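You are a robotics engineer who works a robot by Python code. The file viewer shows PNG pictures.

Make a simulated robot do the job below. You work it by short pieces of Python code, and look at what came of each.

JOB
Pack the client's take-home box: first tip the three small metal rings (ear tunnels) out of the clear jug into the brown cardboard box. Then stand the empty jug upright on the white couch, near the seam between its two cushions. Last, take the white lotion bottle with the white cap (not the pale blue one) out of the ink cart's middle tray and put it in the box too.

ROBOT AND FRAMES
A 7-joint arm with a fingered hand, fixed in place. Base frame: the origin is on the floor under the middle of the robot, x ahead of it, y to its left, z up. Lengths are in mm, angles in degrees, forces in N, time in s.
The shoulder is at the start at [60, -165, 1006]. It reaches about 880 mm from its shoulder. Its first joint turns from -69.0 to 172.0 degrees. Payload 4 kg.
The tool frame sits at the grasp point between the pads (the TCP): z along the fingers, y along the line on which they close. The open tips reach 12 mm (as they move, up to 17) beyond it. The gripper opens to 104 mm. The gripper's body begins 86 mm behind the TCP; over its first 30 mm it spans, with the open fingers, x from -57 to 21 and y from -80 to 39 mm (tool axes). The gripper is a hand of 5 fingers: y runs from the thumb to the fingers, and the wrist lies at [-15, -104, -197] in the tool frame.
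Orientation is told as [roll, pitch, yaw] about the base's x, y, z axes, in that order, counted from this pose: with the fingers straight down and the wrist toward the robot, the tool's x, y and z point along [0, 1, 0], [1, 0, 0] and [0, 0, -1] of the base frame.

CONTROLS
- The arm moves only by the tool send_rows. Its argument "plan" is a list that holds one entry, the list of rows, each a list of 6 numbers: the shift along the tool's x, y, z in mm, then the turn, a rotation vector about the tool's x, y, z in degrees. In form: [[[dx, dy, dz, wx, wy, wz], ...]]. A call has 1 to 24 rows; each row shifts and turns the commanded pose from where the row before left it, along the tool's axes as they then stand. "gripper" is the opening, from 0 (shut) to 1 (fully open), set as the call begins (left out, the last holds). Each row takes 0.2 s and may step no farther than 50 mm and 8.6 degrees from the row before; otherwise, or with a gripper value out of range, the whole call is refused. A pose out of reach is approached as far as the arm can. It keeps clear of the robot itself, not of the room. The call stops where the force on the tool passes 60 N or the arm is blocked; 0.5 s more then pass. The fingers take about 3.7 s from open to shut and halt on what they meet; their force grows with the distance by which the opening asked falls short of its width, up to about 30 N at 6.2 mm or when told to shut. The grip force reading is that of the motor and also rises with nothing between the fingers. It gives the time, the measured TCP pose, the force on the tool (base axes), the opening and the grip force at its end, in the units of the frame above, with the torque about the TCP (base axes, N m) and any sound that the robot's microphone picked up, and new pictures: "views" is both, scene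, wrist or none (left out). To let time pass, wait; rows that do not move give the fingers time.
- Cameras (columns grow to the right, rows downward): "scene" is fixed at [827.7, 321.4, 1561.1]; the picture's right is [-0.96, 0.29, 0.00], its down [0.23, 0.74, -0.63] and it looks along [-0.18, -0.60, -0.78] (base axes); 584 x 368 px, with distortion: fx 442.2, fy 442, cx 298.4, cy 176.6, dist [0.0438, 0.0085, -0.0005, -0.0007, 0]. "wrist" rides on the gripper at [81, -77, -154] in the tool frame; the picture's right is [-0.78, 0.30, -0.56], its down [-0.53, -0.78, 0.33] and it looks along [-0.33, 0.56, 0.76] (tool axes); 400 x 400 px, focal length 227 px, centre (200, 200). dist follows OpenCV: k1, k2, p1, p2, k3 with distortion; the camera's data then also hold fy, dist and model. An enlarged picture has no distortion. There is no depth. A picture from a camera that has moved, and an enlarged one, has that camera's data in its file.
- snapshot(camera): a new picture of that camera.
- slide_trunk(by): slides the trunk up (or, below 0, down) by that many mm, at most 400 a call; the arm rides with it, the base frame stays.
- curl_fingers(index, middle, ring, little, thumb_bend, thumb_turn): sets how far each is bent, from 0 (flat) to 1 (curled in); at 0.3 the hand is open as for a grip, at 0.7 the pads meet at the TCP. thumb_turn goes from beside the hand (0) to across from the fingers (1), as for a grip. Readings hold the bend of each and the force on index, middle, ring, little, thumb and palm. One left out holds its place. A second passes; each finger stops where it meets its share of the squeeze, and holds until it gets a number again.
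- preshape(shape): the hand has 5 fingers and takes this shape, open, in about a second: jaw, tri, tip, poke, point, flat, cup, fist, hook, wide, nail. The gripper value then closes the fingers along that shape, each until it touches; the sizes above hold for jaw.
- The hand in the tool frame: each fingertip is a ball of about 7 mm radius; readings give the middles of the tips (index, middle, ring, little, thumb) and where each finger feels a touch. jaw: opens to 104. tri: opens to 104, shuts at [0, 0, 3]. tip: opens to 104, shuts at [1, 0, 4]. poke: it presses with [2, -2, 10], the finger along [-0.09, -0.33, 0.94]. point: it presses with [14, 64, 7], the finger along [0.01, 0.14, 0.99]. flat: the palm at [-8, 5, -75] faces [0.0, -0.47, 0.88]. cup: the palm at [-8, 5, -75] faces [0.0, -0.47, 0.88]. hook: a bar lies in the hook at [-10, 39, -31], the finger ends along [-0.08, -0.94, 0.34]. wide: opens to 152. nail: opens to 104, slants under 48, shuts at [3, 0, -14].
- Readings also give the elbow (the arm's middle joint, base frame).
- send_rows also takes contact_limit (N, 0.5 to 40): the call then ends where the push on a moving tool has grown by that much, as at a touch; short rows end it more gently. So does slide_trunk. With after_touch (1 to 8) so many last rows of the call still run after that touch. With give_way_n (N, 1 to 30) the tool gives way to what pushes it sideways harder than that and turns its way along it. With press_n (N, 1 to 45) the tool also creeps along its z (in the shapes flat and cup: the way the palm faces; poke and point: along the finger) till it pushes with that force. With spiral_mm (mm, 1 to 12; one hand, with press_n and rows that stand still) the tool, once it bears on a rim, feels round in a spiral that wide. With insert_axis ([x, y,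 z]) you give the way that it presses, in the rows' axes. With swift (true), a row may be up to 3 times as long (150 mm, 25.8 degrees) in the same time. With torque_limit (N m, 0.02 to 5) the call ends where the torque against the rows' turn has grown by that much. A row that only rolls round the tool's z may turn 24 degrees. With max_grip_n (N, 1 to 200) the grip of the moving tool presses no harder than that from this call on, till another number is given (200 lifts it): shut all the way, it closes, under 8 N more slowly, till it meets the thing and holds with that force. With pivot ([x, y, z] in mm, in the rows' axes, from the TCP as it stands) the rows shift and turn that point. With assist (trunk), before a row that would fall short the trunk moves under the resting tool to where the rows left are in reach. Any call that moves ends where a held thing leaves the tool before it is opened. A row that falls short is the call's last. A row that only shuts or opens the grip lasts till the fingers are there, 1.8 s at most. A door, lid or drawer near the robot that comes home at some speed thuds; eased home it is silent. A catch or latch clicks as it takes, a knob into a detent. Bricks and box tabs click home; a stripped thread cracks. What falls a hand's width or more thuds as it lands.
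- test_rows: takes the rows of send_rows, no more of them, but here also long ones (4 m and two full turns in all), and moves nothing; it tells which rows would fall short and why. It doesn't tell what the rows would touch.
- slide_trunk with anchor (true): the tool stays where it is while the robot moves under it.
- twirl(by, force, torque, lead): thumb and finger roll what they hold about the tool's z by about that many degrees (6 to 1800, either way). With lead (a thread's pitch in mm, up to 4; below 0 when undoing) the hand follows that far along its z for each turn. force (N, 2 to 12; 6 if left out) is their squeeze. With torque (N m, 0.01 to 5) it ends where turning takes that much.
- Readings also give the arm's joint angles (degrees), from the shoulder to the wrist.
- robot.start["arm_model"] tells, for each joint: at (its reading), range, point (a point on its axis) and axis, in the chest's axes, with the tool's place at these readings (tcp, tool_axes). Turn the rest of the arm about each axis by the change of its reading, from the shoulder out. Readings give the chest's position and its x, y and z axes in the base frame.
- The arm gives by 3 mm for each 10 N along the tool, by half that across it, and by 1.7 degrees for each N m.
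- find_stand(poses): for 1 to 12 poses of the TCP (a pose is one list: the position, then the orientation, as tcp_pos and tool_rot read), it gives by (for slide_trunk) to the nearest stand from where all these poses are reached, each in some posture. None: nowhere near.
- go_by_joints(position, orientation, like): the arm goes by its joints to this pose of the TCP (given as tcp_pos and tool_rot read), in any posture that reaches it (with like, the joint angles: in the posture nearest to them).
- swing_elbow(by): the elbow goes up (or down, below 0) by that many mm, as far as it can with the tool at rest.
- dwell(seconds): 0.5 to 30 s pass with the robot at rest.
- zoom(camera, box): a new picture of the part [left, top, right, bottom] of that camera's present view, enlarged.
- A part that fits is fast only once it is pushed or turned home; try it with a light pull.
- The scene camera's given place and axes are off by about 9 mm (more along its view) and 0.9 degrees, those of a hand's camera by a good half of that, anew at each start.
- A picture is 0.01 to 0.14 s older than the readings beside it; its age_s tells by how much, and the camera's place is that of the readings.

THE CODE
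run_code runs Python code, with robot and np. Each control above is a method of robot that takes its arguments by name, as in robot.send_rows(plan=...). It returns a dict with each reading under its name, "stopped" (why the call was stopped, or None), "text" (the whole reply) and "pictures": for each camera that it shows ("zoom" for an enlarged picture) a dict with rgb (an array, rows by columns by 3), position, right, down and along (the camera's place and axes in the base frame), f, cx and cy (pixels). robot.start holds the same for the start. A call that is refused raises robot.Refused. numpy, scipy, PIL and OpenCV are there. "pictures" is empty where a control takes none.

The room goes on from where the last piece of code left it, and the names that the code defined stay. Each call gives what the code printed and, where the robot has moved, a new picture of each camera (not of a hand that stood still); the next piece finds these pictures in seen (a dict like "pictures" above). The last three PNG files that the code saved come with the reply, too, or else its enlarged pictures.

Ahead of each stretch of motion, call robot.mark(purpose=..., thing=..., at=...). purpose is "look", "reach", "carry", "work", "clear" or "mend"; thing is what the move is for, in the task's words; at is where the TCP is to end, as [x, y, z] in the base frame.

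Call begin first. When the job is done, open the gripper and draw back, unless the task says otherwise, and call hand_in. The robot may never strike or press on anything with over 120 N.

Request:
begin()

```text
The code runs in /workdir/runs/start0.
time_s: 0.0
tcp_pos: [364.7, -508.3, 872.8]
tool_rot: [0.0, 0.1, 0.1]
ft_force: [0.0, 0.0, 0.1]
moment: [-0.02, 0.05, -0.02]
gripper_width: 103.9
finger_force: 0.1
shape: jaw
bend: [0.3, 0.3, 0.3, 0.3, 0.3, 0.97]
finger forces: [0.0, 0.0, 0.0, 0.1, 0.0, 0.0]
fingertips: [[6.3, 57.7, 3.0], [-11.0, 59.3, 4.4], [-27.4, 58.5, -0.5], [-43.6, 57.2, -19.4], [-0.5, -58.6, 1.9]]
joint angles: [-24.1, 62.7, 61.9, 109.9, 77.1, -92.5, -4.7]
elbow: [12.6, -473.9, 875.0]
trunk travel left (down, up): [-501.0, 409.0]
chest position: [1.0, -4.4, 1005.5]
chest axes: [[1.0, 0.0004, -0.0007], [-0.0004, 1.0, 0.0042], [0.0007, -0.0042, 1.0]]
at 0 s; pictures: scene, wrist
```

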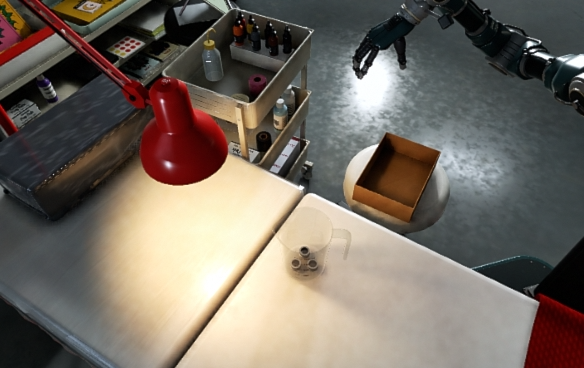

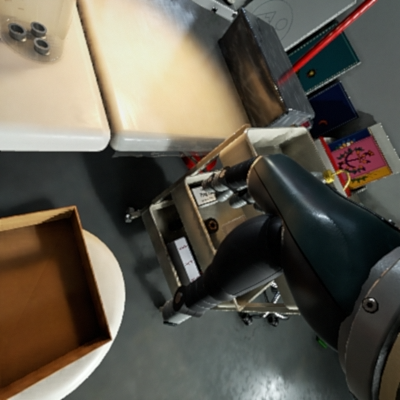

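```python
from PIL import Image
import pprint
s=robot.start
for k,v in s.items():
    if k not in('pictures','text'): print(k, v)
for c,p in s['pictures'].items():
    print(c,{k:v for k,v in p.items() if k!='rgb'})
def save(p,name,sc=1):
    im=Image.fromarray(np.asarray(p['rgb']).astype('uint8'))
    if sc!=1: im=im.resize((int(im.width*sc),int(im.height*sc)),Image.LANCZOS)
    im.save(name)
save(s['pictures']['scene'],'a.png',2.5)
z1=robot.zoom(camera='scene',box=[255,190,375,300])['pictures']['zoom']
z2=robot.zoom(camera='scene',box=[205,60,335,200])['pictures']['zoom']
print({k:v for k,v in z1.items() if k!='rgb'}, z1['rgb'].shape)
save(z1,'b.png');save(z2,'c.png')
```

```text
stopped None
time_s 0.0
tcp_pos [364.7, -508.3, 872.8]
tool_rot [0.0, 0.1, 0.1]
ft_force [0.0, 0.0, 0.1]
moment [-0.02, 0.05, -0.02]
gripper_width 103.9
finger_force 0.1
shape jaw
bend [0.3, 0.3, 0.3, 0.3, 0.3, 0.97]
finger forces [0.0, 0.0, 0.0, 0.1, 0.0, 0.0]
fingertips [[6.3, 57.7, 3.0], [-11.0, 59.3, 4.4], [-27.4, 58.5, -0.5], [-43.6, 57.2, -19.4], [-0.5, -58.6, 1.9]]
joint angles [-24.1, 62.7, 61.9, 109.9, 77.1, -92.5, -4.7]
elbow [12.6, -473.9, 875.0]
trunk travel left (down, up) [-501.0, 409.0]
chest position [1.0, -4.4, 1005.5]
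chest axes [[1.0, 0.0004, -0.0007], [-0.0004, 1.0, 0.0042], [0.0007, -0.0042, 1.0]]
arm_model {'at': [-24.07, 62.68, 61.87, 109.88, 77.07, -92.52, -4.71], 'range': [[-66.0, 170.0], [-23.0, 147.0], [-147.0, 147.0], [2.0, 144.0], [-164.0, 164.0], [-115.0, 115.0], [-172.0, 172.0]], 'point': [[59.3, -90.7, 0.3], [59.3, -160.7, 0.6], [40.3, -251.5, -41.7], [10.8, -471.5, -130.1], [91.1, -498.7, -69.3], [258.3, -515.2, 68.9], [291.4, -515.6, 25.0]], 'axis': [[0.0, -1.0, 0.0042], [-0.9133, 0.0017, 0.4072], [-0.1869, -0.8902, -0.4155], [-0.6349, -0.2133, 0.7426], [0.7686, -0.0759, 0.6353], [-0.065, -0.9971, -0.0405], [0.602, -0.0068, -0.7985]], 'slides': [False, False, False, False, False, False, False], 'tcp': [362.8, -501.9, -128.4], 'tool_axes': [[-0.0005, 1.0, -0.0089], [1.0, 0.0005, 0.0003], [0.0003, -0.0089, -1.0]]}
scene {'position': array([ 827.7,  321.4, 1561.1]), 'right': array([-0.9563,  0.2925,  0.    ]), 'down': array([ 0.2269,  0.7418, -0.631 ]), 'along': array([-0.1846, -0.6034, -0.7758]), 'f': 442.2, 'cx': 298.4, 'cy': 176.6, 'fy': 442.0, 'dist': array([ 0.0438,  0.0085, -0.0005, -0.0007,  0.    ]), 'model': 'radial', 'age_s': 0.029}
wrist {'position': array([ 288.4, -427.7, 1026.9]), 'right': array([ 0.2978, -0.7752,  0.5572]), 'down': array([-0.7766, -0.5362, -0.3309]), 'along': array([ 0.5552, -0.3341, -0.7616]), 'f': 227.0, 'cx': 200.0, 'cy': 200.0, 'age_s': 0.036}
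{'position': array([ 827.7,  321.4, 1561.1]), 'right': array([-0.9563,  0.2925,  0.    ]), 'down': array([ 0.2269,  0.7418, -0.631 ]), 'along': array([-0.1846, -0.6034, -0.7758]), 'f': 1500.8, 'cx': 235.7, 'cy': -45.6, 'age_s': 0.029} (372, 584, 3)
at 0 s; pictures: a.png, b.png, c.png
```

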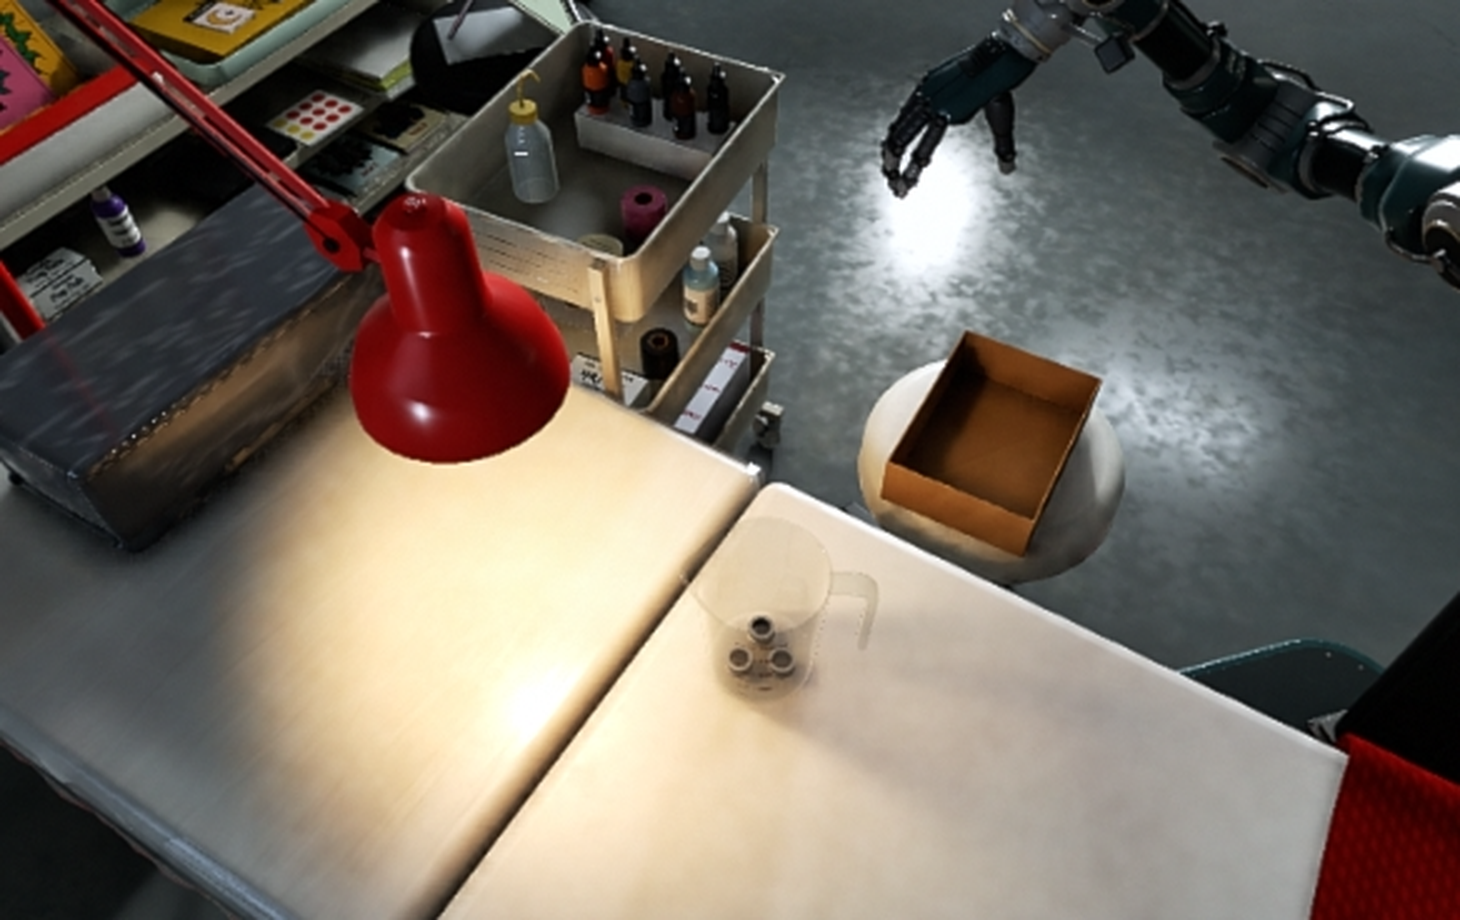

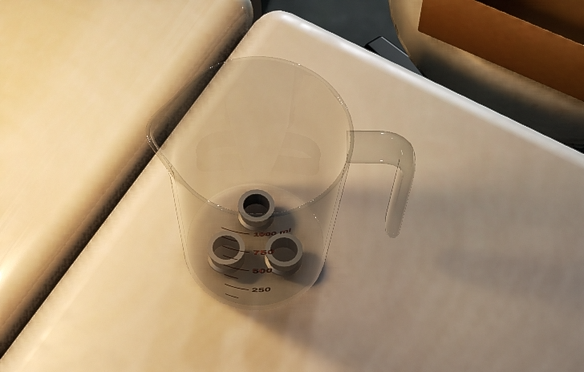

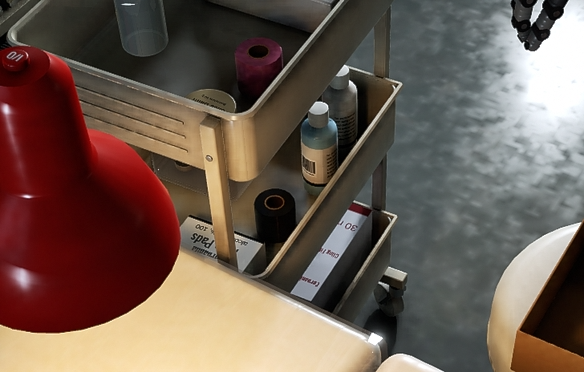

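```python
W0=s['pictures']['wrist'];S0=s['pictures']['scene']
def zoom(cam,box,name=None,sc=2):
    p=robot.zoom(camera=cam,box=box)['pictures']['zoom']
    if name: save(p,name,sc)
    print(name,p['rgb'].shape,p['f'],p['cx'],p['cy'])
    return p
w1=zoom('wrist',[0,0,160,160],'a.png',2.5)
w2=zoom('wrist',[120,110,340,330],'b.png',2.5)
w3=zoom('wrist',[0,190,210,400],'c.png',2.5)
```

```text
a.png (400, 400, 3) 567.4 500.0 500.0
b.png (400, 400, 3) 412.7 145.5 163.6
c.png (400, 400, 3) 432.3 381.0 19.0
at 0 s; pictures: a.png, b.png, c.png
```

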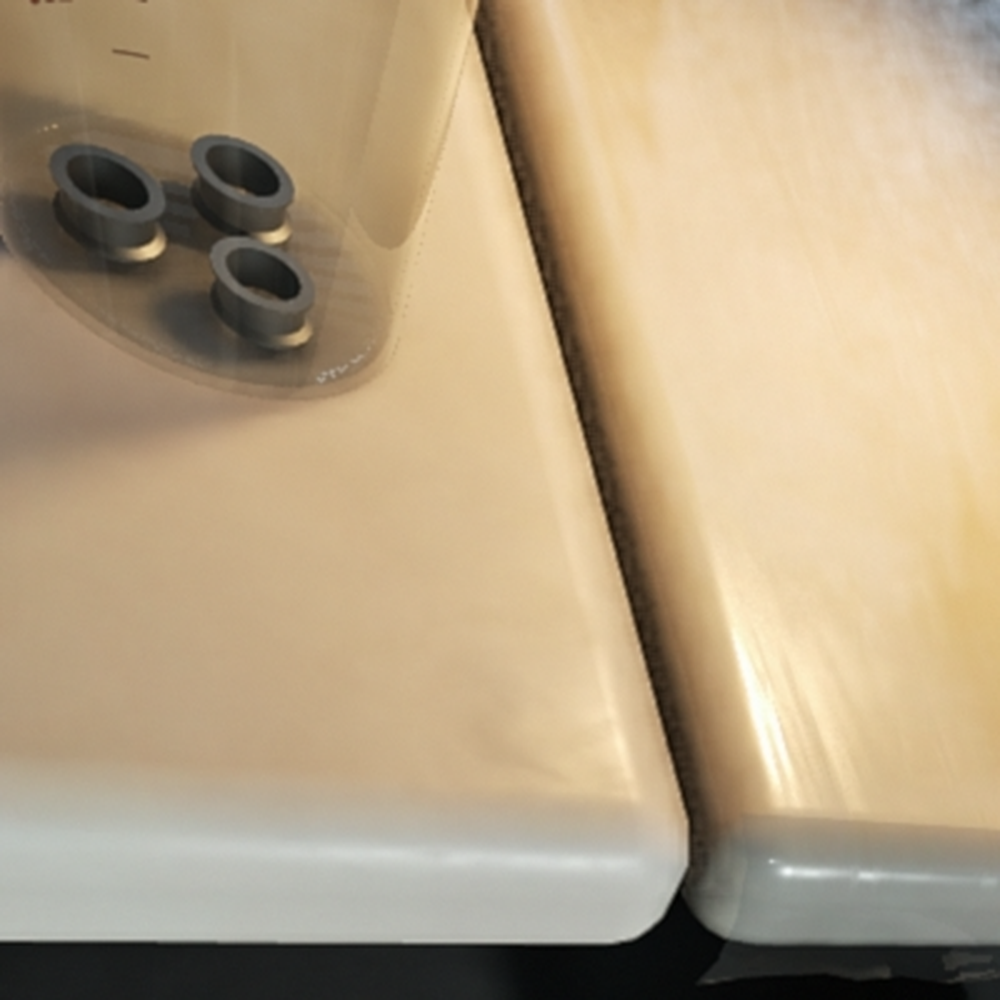

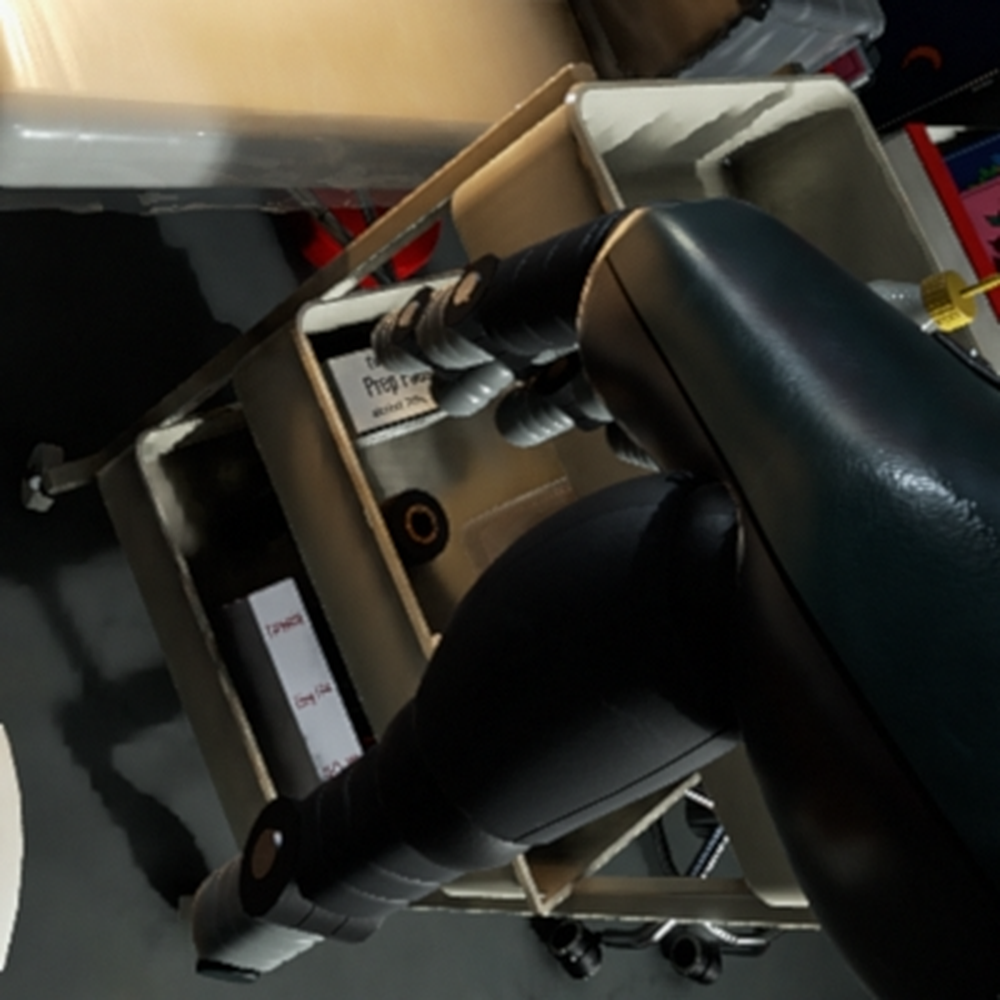

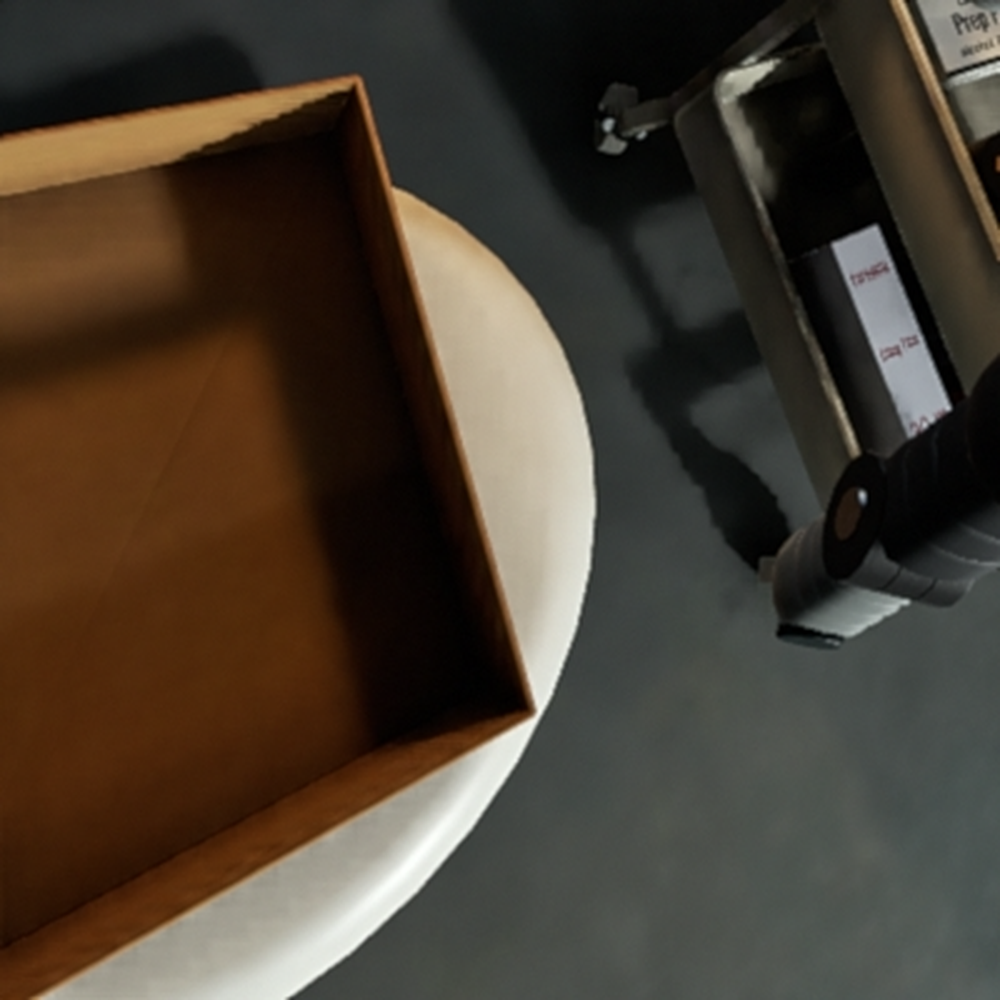

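```python
s1=zoom('scene',[255,195,375,290],'a.png',2.5)
s2=zoom('scene',[320,120,470,240],'b.png',2.5)
s3=zoom('scene',[150,0,350,200],'c.png',2.5)
```

```text
a.png (372, 584, 3) 1736.7 226.9 -72.3
b.png (372, 584, 3) 1372.3 -6.4 175.3
c.png (372, 584, 3) 828.5 381.7 328.2
at 0 s; pictures: a.png, b.png, c.png
```

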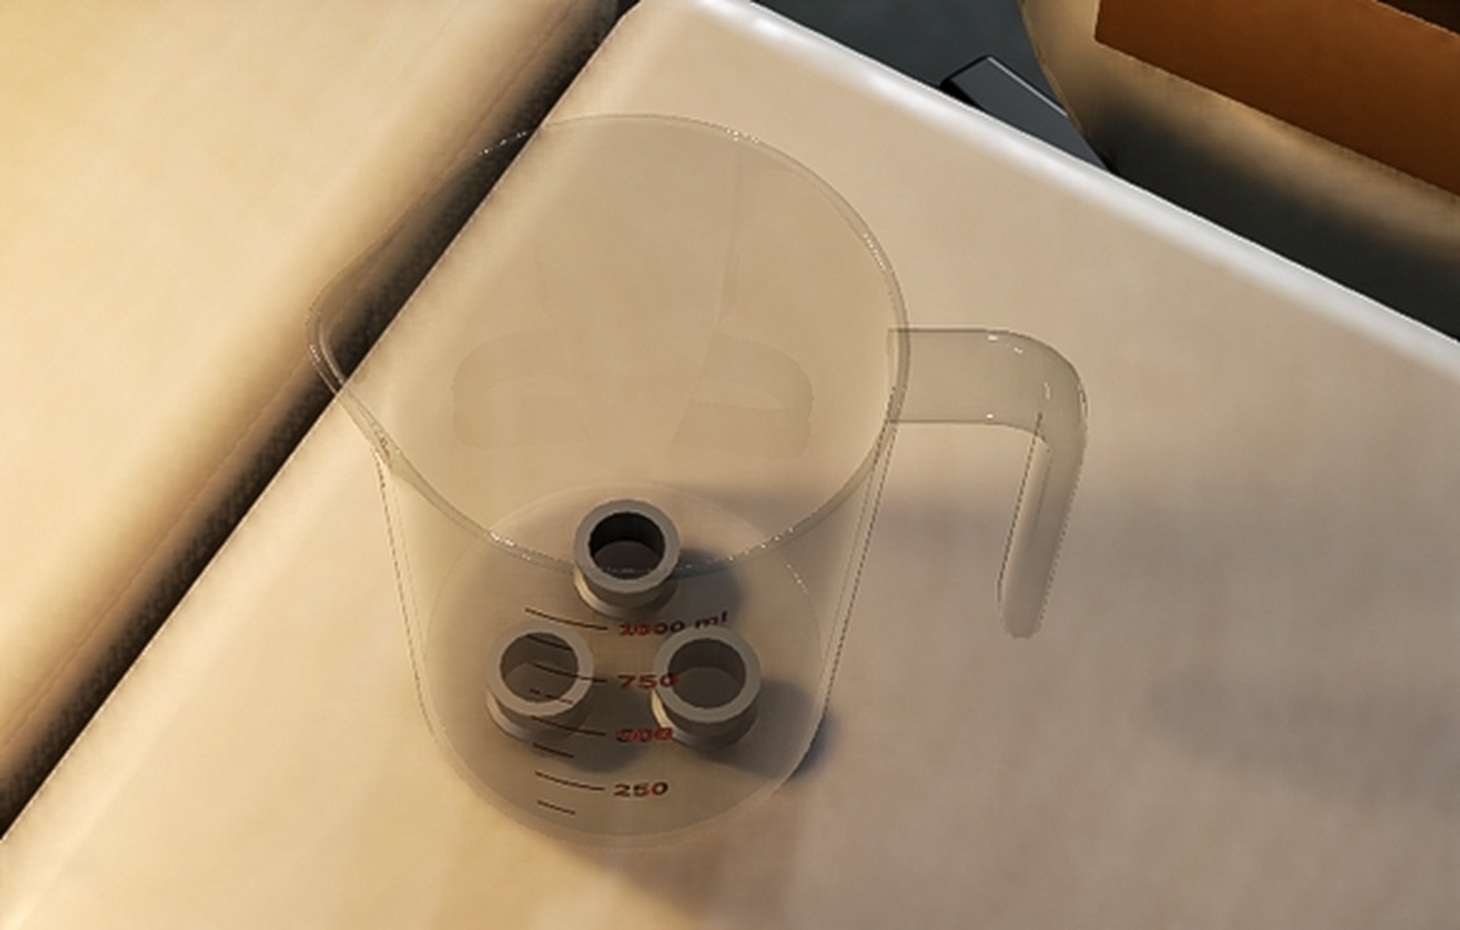

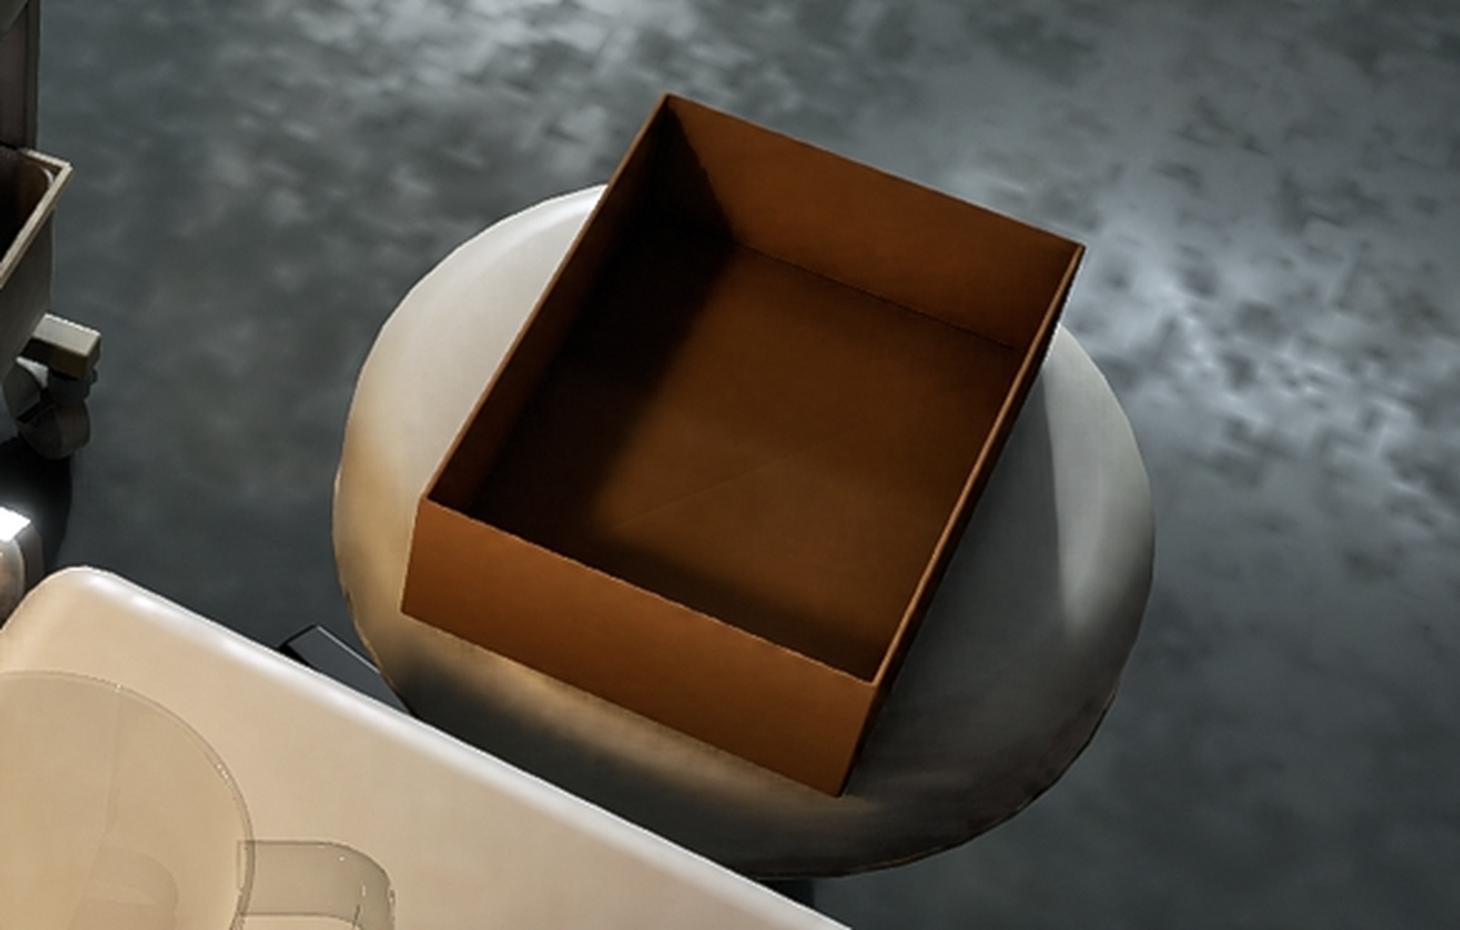

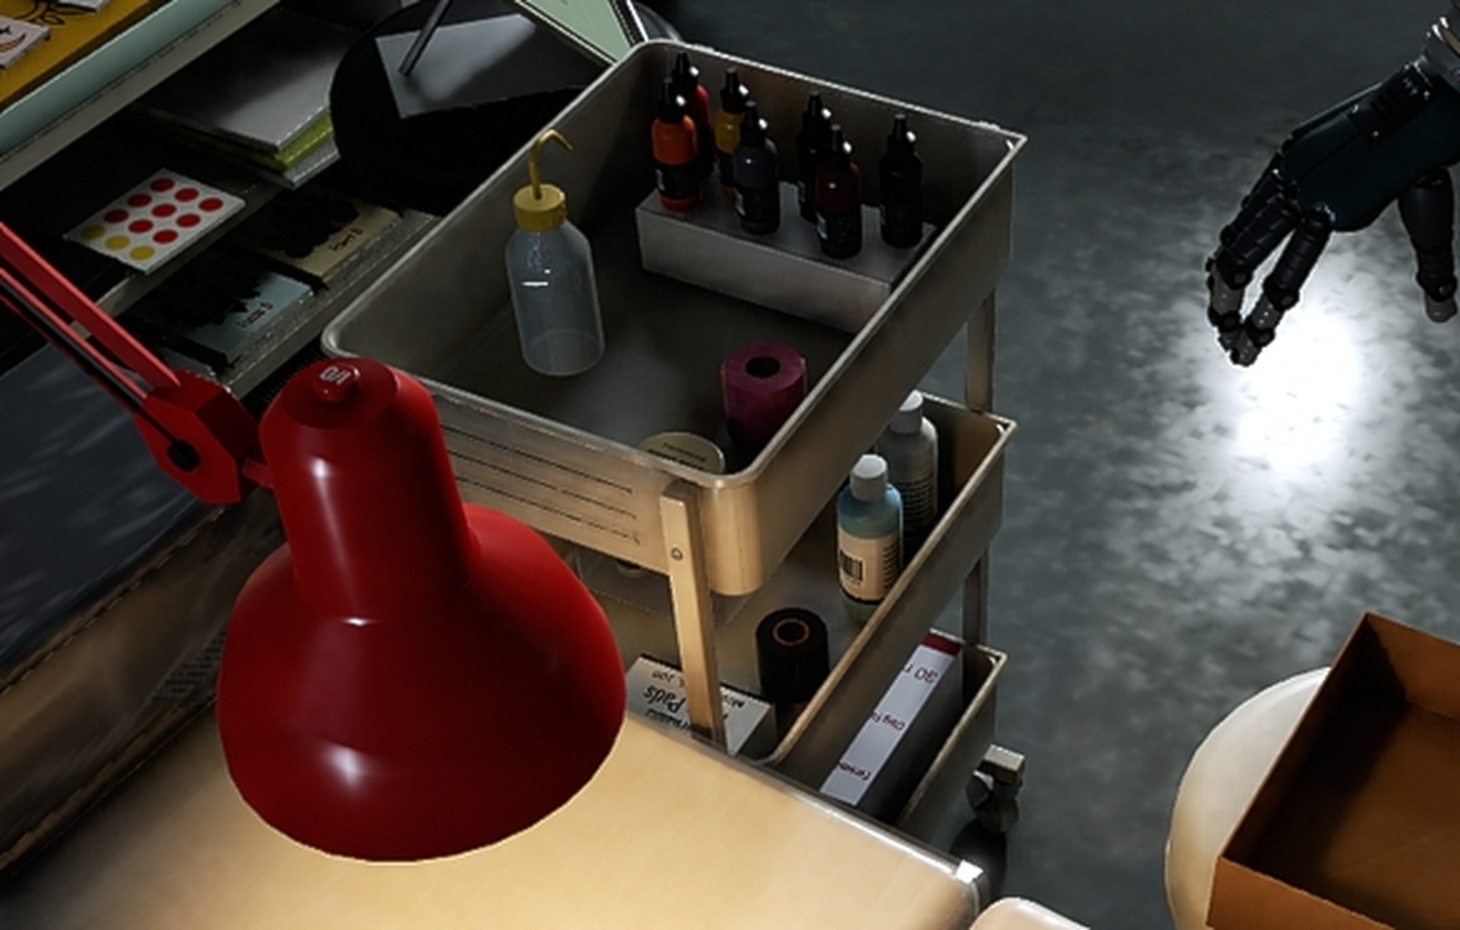

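```python
import cv2
np.set_printoptions(precision=1,suppress=True)
def ray(p,u,v,sc=2.5):
    u/=sc;v/=sc
    fy=p.get('fy',p['f'])
    if 'dist' in p:
        K=np.array([[p['f'],0,p['cx']],[0,fy,p['cy']],[0,0,1]])
        x,y=cv2.undistortPoints(np.array([[[u,v]]],float),K,np.array(p['dist']))[0,0]
    else: x=(u-p['cx'])/p['f'];y=(v-p['cy'])/fy
    d=x*np.array(p['right'])+y*np.array(p['down'])+np.array(p['along'])
    return np.array(p['position'],float),d/np.linalg.norm(d)
def tri(*rs):
    A=np.zeros((3,3));b=np.zeros(3)
    for o,d in rs:
        M=np.eye(3)-np.outer(d,d);A+=M;b+=M@o
    X=np.linalg.solve(A,b)
    return X,np.array([np.linalg.norm(np.cross(X-o,d)) for o,d in rs])
def onz(r,z):
    o,d=r;return o+d*(z-o[2])/d[2]
def proj(p,X,sc=2.5):
    X=np.atleast_2d(X)-np.array(p['position'])
    z=X@np.array(p['along']);x=X@np.array(p['right'])/z;y=X@np.array(p['down'])/z
    if 'dist' in p:
        k1,k2,p1,p2,k3=p['dist'];r2=x*x+y*y;c=1+k1*r2+k2*r2*r2
        x,y=x*c+2*p1*x*y+p2*(r2+2*x*x),y*c+p1*(r2+2*y*y)+2*p2*x*y
    return np.c_[x*p['f']+p['cx'],y*p.get('fy',p['f'])+p['cy']]*sc
for n,a,b in [('A',(s1,627,545),(w1,262,273)),('B',(s1,540,669),(w1,243,170)),('C',(s1,707,673),(w1,107,182)),
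  ('box1',(s2,425,496),(w3,358,77)),('box2',(s2,668,94),(w3,535,712)),
  ('tape',(s3,791,631),(w2,421,523)),('midcorner',(s3,1014,423),(w2,543,912)),('yellowcap',(s3,539,197),(w2,962,298)),
  ('topnear',(s3,742,482),(w2,574,90)),('topfarleft',(s3,326,340),(w2,838,80)),('30',(s3,924,672),(w2,335,768))]:
    print(n,*tri(ray(*a),ray(*b)))
from scipy.spatial.transform import Rotation as Rot
R0=np.array([[0,1,0],[1,0,0],[0,0,-1.]]).T
def Rof(rpy): return Rot.from_euler('xyz',rpy,degrees=True).as_matrix()@R0
def rpyof(R): return Rot.from_matrix(R@R0.T).as_euler('xyz',degrees=True)
tips=np.array(s['fingertips'])@Rof(s['tool_rot']).T+s['tcp_pos']
print(proj(s3,tips))
```

```text
A [ 661.6 -181.1  634.2] [3.1 3.1]
B [ 691.3 -155.2  634.1] [3. 3.]
C [ 653.7 -142.5  633.9] [2.8 2.8]
box1 [ 444.5 -389.6  558. ] [6.5 6.5]
box2 [ 266.4 -569.2  546. ] [9.5 9.5]
tape [ 632.7 -734.6  476.6] [5.7 5.7]
midcorner [ 422.9 -859.   525.2] [9.4 9.4]
yellowcap [ 747.6 -837.1  797.1] [2.2 2.2]
topnear [ 682.7 -574.4  770.4] [6. 6.]
topfarleft [ 894.  -763.1  770. ] [1. 1.]
30 [ 508.2 -824.7  303.8] [7.3 7.3]
[[1228.7  322.5]
 [1213.7  306. ]
 [1204.7  280.5]
 [1199.2  233.5]
 [1422.3  274.1]]
at 0 s; pictures: none, as the robot has not moved
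```

```python
s4=zoom('scene',[335,30,432,91],'a.png',2.5)
print(proj(s4,tips))
s5=zoom('scene',[240,75,337,136],'b.png',2.5)
s6=zoom('scene',[330,0,584,160],'c.png',2.5)
```

```text
a.png (372, 584, 3) 2675.7 -220.5 885.0
[[335.  604.1]
 [286.5 551. ]
 [257.7 468.5]
 [239.9 316.6]
 [960.3 447.8]]
b.png (372, 584, 3) 2666.5 351.3 614.1
c.png (372, 584, 3) 1034.6 -73.0 410.1
at 0 s; pictures: a.png, b.png, c.png
```

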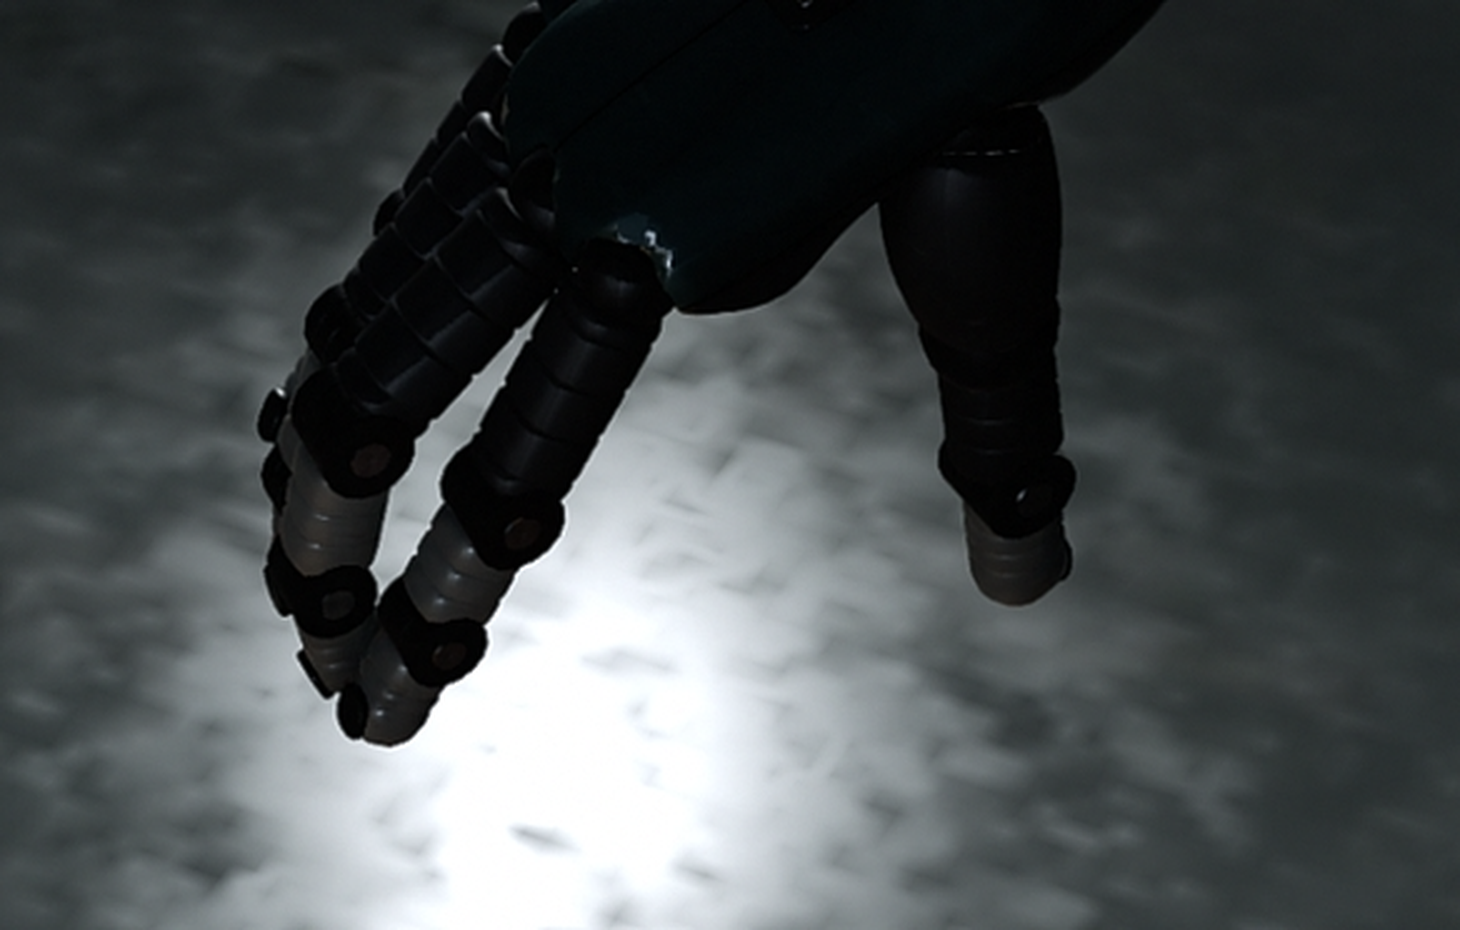

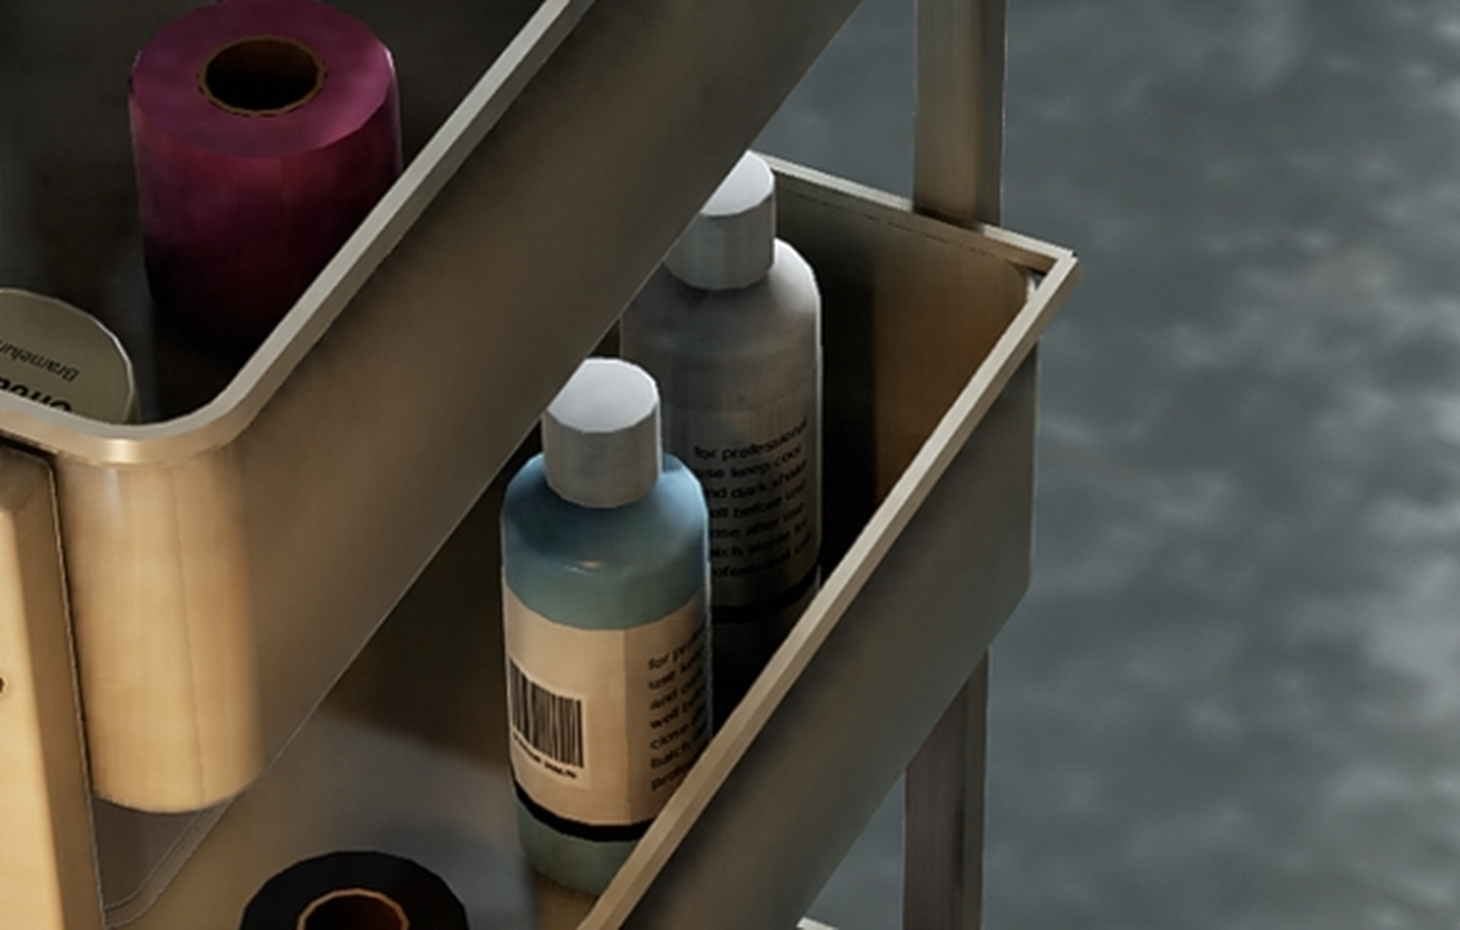

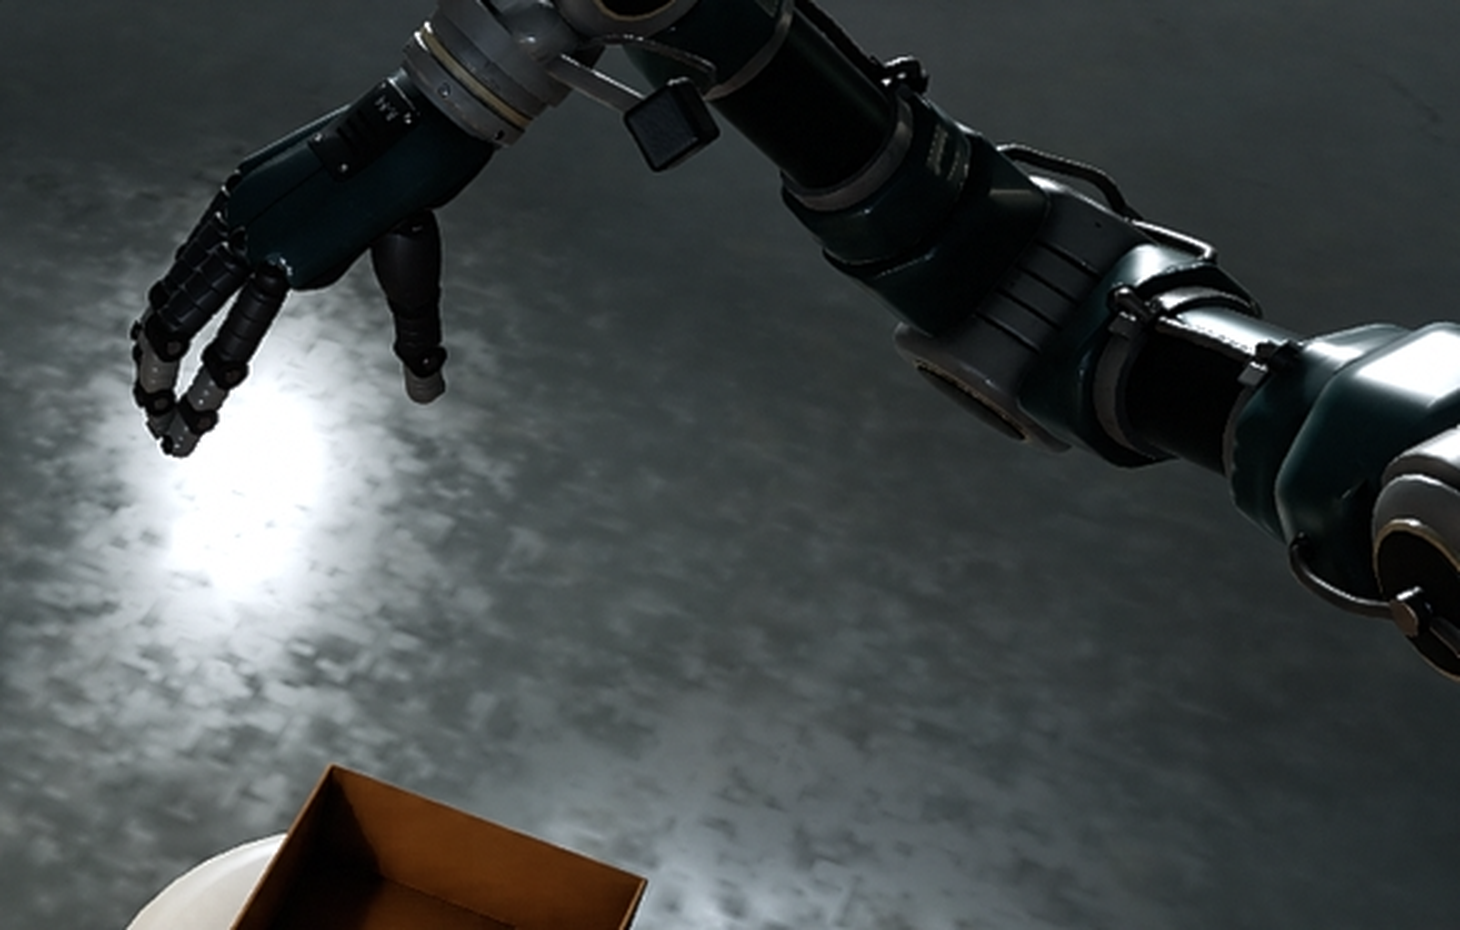

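```python
from scipy.optimize import least_squares
def iss(p): return abs(p['position'][2]-1561.1)<0.5 and abs(p['position'][0]-827.7)<0.5
CAL=np.zeros(12)
def cor(p,c=None):
    c=CAL if c is None else c
    k=c[:6] if iss(p) else c[6:12]
    M=np.c_[p['right'],p['down'],p['along']]
    M2=M@Rot.from_rotvec(np.radians(k[3:])).as_matrix()
    q=dict(p);q['position']=np.array(p['position'])+M@k[:3];q['right'],q['down'],q['along']=M2.T
    return q
OBS={'A':[(s1,627,545),(w1,262,273)],'B':[(s1,540,669),(w1,243,170)],'C':[(s1,707,673),(w1,107,182)],
  'box1':[(s2,425,496),(w3,358,77)],'box2':[(s2,668,94),(w3,535,712)],
  'tape':[(s3,791,631),(w2,421,523)],'midcorner':[(s5,1075,256),(w2,543,912)],'yellowcap':[(s3,539,197),(w2,962,298)]}
KNOWN=[(s4,388,708,tips[0]),(s4,1015,560,tips[4])]
def BA():
    global CAL,PT
    names=list(OBS)
    X0=np.concatenate([tri(*[ray(cor(p),u,v) for p,u,v in OBS[n]])[0] for n in names])
    def f(x):
        c=x[:12];r=[c/np.array([5,5,8,.55,.55,.55,3,3,4,.3,.3,.3])]
        for i,n in enumerate(names):
            X=x[12+3*i:15+3*i]
            for p,u,v in OBS[n]:
                o,d=ray(cor(p,c),u,v);D=np.linalg.norm(X-o)
                r.append(np.cross(X-o,d)/np.hypot(0.7,D*1.0/p['f']))
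        for p,u,v,X in KNOWN:
            o,d=ray(cor(p,c),u,v);r.append(np.cross(X-o,d)/1.5)
        return np.concatenate(r)
    so=least_squares(f,np.r_[CAL,X0]);CAL=so.x[:12]
    PT={n:so.x[12+3*i:15+3*i] for i,n in enumerate(names)}
    print('cal',np.round(CAL,2).tolist(),so.cost)
    for n in names: print(n,*tri(*[ray(cor(p),u,v) for p,u,v in OBS[n]]))
BA()
def R(p,u,v,sc=2.5): return ray(cor(p),u,v,sc)
print(proj(cor(w2),tips))
zb=(PT['box1'][2]+PT['box2'][2])/2
for uv in [(425,496),(668,94),(1084,246),(877,684)]: print(onz(R(s2,*uv),zb))
```

```text
cal [-0.47, -3.43, 1.16, 0.53, -0.21, -1.03, 0.86, 0.85, -4.8, -0.1, 0.26, 0.15] 4.825396176601867
A [ 657.7 -188.6  644. ] [0.2 0.2]
B [ 687.2 -162.7  643.5] [0.2 0.2]
C [ 649.4 -150.6  643.9] [0.1 0.1]
box1 [ 443.  -396.   574.4] [0.2 0.2]
box2 [ 270.6 -569.9  571.2] [0.5 0.5]
tape [ 634.9 -744.9  481. ] [1.1 1.1]
midcorner [ 424.3 -876.9  525.3] [0.2 0.2]
yellowcap [ 757.3 -853.9  798.3] [0.8 0.8]
[[400.4 346.6]
 [457.5 386.3]
 [524.4 420.6]
 [636.4 436.6]
 [235.1 925. ]]
[ 442.3 -397.   572.8]
[ 271.2 -568.1  572.8]
[ 146.7 -445.2  572.8]
[ 318.1 -273.5  572.8]
at 0 s; pictures: none, as the robot has not moved
```

```python
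from PIL import ImageDraw
def vert(r,xy):
    o,d=r;t=np.dot(np.array(xy)-o[:2],d[:2])/np.dot(d[:2],d[:2]);X=o+t*d;return X,np.linalg.norm(X[:2]-xy)
print('box bottom',vert(R(s2,402,610),[442.3,-397]),vert(R(s2,839,797),[318.1,-273.5]))
jc=(PT['A']+PT['B']+PT['C'])/3;print(jc)
def fitc(P):
    P=np.array(P)[:,:2];A=np.c_[2*P,np.ones(len(P))];so=np.linalg.lstsq(A,(P**2).sum(1),rcond=None)[0]
    r=np.sqrt(so[2]+so[0]**2+so[1]**2);return so[:2],round(r,1),round(np.std(np.linalg.norm(P-so[:2],axis=1)),2)
rim=[(490,150),(560,121),(630,114),(740,134),(820,180),(875,245),(908,330),(895,420),(850,485),(780,540),(700,568),(560,566),(500,545),(440,505)]
for z in [750,760,770,780,790]: print(z,fitc([onz(R(s1,*q),z) for q in rim]))
bot=[(425,720),(470,790),(540,838),(625,852),(700,838),(780,790),(820,720)]
botw=[(10,255),(80,325),(200,382),(290,400),(360,385),(392,345)]
for z in [620,625,630,635]: print(z,fitc([onz(R(s1,*q),z) for q in bot]),fitc([onz(R(w1,*q),z) for q in botw]))
print('cart')
for uv in [(s5,1078,258),(s5,830,605),(s5,595,928),(s5,780,160)]: print(onz(R(*uv),525.3))
for uv in [(w2,543,912),(w2,430,650),(w2,298,330),(w2,320,303),(w2,440,275),(w2,698,780)]: print(onz(R(*uv),525.3))
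print(tri(R(s3,742,482),R(w2,574,90)),tri(R(s3,326,340),R(w2,838,80)))
```

```text
box bottom (array([ 443.4, -397.6,  502.1]), np.float64(1.281846522118246)) (array([ 317.5, -273. ,  501.4]), np.float64(0.8313891768268729))
[ 664.7 -167.3  643.8]
750 (array([ 660.8, -180.5]), np.float64(60.2), np.float64(0.36))
760 (array([ 662.8, -174.3]), np.float64(59.4), np.float64(0.35))
770 (array([ 664.9, -168.2]), np.float64(58.7), np.float64(0.35))
780 (array([ 666.9, -162.1]), np.float64(57.9), np.float64(0.35))
790 (array([ 669. , -155.9]), np.float64(57.2), np.float64(0.34))
620 (array([ 663.9, -171.1]), np.float64(50.0), np.float64(0.25)) (array([ 671.3, -162.7]), np.float64(50.6), np.float64(0.43))
625 (array([ 664.7, -168.5]), np.float64(49.7), np.float64(0.25)) (array([ 666.6, -165.9]), np.float64(49.9), np.float64(0.43))
630 (array([ 665.6, -165.9]), np.float64(49.5), np.float64(0.25)) (array([ 661.9, -169.1]), np.float64(49.3), np.float64(0.42))
635 (array([ 666.5, -163.3]), np.float64(49.2), np.float64(0.25)) (array([ 657.2, -172.3]), np.float64(48.7), np.float64(0.42))
cart
[ 423.8 -875.6  525.3]
[ 514.6 -773.7  525.3]
[ 592.3 -687.8  525.3]
[ 482.9 -930.2  525.3]
[ 424.4 -877.2  525.3]
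[ 532.7 -750.9  525.3]
[ 676.5 -590.2  525.3]
[ 705.2 -596.4  525.3]
[ 792.7 -671.6  525.3]
[ 553.7 -993.7  525.3]
(array([ 687. , -582.3,  774.9]), array([0.9, 0.9])) (array([ 902.9, -774.3,  772. ]), array([3.1, 3.1]))
at 0 s; pictures: none, as the robot has not moved
```

```python
JC=np.array([665.2,-167.5])
for uv in [(890,329),(890,421),(990,331),(990,422),(308,330)]:
    for z in (762,768): 
        X=onz(R(s1,*uv),z);d=X[:2]-JC;print(uv,z,X,np.hypot(*d).round(1),np.degrees(np.arctan2(d[1],d[0])).round(1))
def onplane(r,P,n):
    o,d=r;return o+d*np.dot(P-o,n)/np.dot(d,n)
for a in (160,163):
    h=np.array([np.cos(np.radians(a)),np.sin(np.radians(a)),0]);n=np.cross(h,[0,0,1])
    X=onplane(R(s1,1020,600),np.r_[JC,0],n);print('handle end',X,np.dot(X[:2]-JC,h[:2]))
print('seam');
for uv in [(760,485),(600,690),(440,912)]: print(onz(R(S0,*uv),622))
for uv in [(482,10),(600,480),(690,830)]: print(onz(R(w1,*uv),622))
print('edge')
for uv in [(785,484),(1000,582),(1345,755),(755,466),(580,388),(0,712),(300,915)]: print(onz(R(S0,*uv),622))
for z in (900,950,1000,1050): print('lamp',z,fitc([onz(R(s3,*q),z) for q in [(218,700),(250,800),(390,862),(530,820),(625,700)]]))
w4=zoom('wrist',[200,0,400,200],'a.png',2.5)
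s7=zoom('scene',[0,0,300,200],'b.png',2.5)
```

```text
(890, 329) 762 [ 608.9 -159.6  762. ] 56.8 172.0
(890, 329) 768 [ 610.6 -156.   768. ] 55.8 168.1
(890, 421) 762 [ 616.5 -137.4  762. ] 57.3 148.3
(890, 421) 768 [ 618.1 -134.   768. ] 57.8 144.6
(990, 331) 762 [ 588.1 -153.2  762. ] 78.5 169.5
(990, 331) 768 [ 589.9 -149.6  768. ] 77.4 166.7
(990, 422) 762 [ 595.9 -131.3  762. ] 78.2 152.4
(990, 422) 768 [ 597.6 -127.9  768. ] 78.3 149.7
(308, 330) 762 [ 731.2 -193.8  762. ] 71.1 -21.7
(308, 330) 768 [ 732. -190.  768.] 70.4 -18.6
handle end [ 578.6 -136.   669.2] 92.20277044748946
handle end [ 576.2 -140.3  660.7] 93.0761868239102
seam
[ 605.8 -366.5  622. ]
[ 816.8 -177.4  622. ]
[978.2 -20.7 622. ]
[ 854.3 -137.9  622. ]
[ 697.3 -277.6  622. ]
[ 595.5 -369.1  622. ]
edge
[ 579.6 -360.6  622. ]
[ 409.5 -184.7  622. ]
[191.6  62.4 622. ]
[ 603.6 -392.9  622. ]
[ 764.7 -556.8  622. ]
[1333.  -306.4  622. ]
[1085.1  -50.4  622. ]
lamp 900 (array([ 873.2, -335.6]), np.float64(87.7), np.float64(1.68))
lamp 950 (array([ 869.7, -286.3]), np.float64(81.1), np.float64(1.56))
lamp 1000 (array([ 866.2, -236.9]), np.float64(74.5), np.float64(1.43))
lamp 1050 (array([ 862.8, -187.6]), np.float64(67.9), np.float64(1.3))
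a.png (400, 400, 3) 453.9 0.0 400.0
b.png (372, 584, 3) 828.2 563.8 328.2
at 0 s; pictures: a.png, b.png
```

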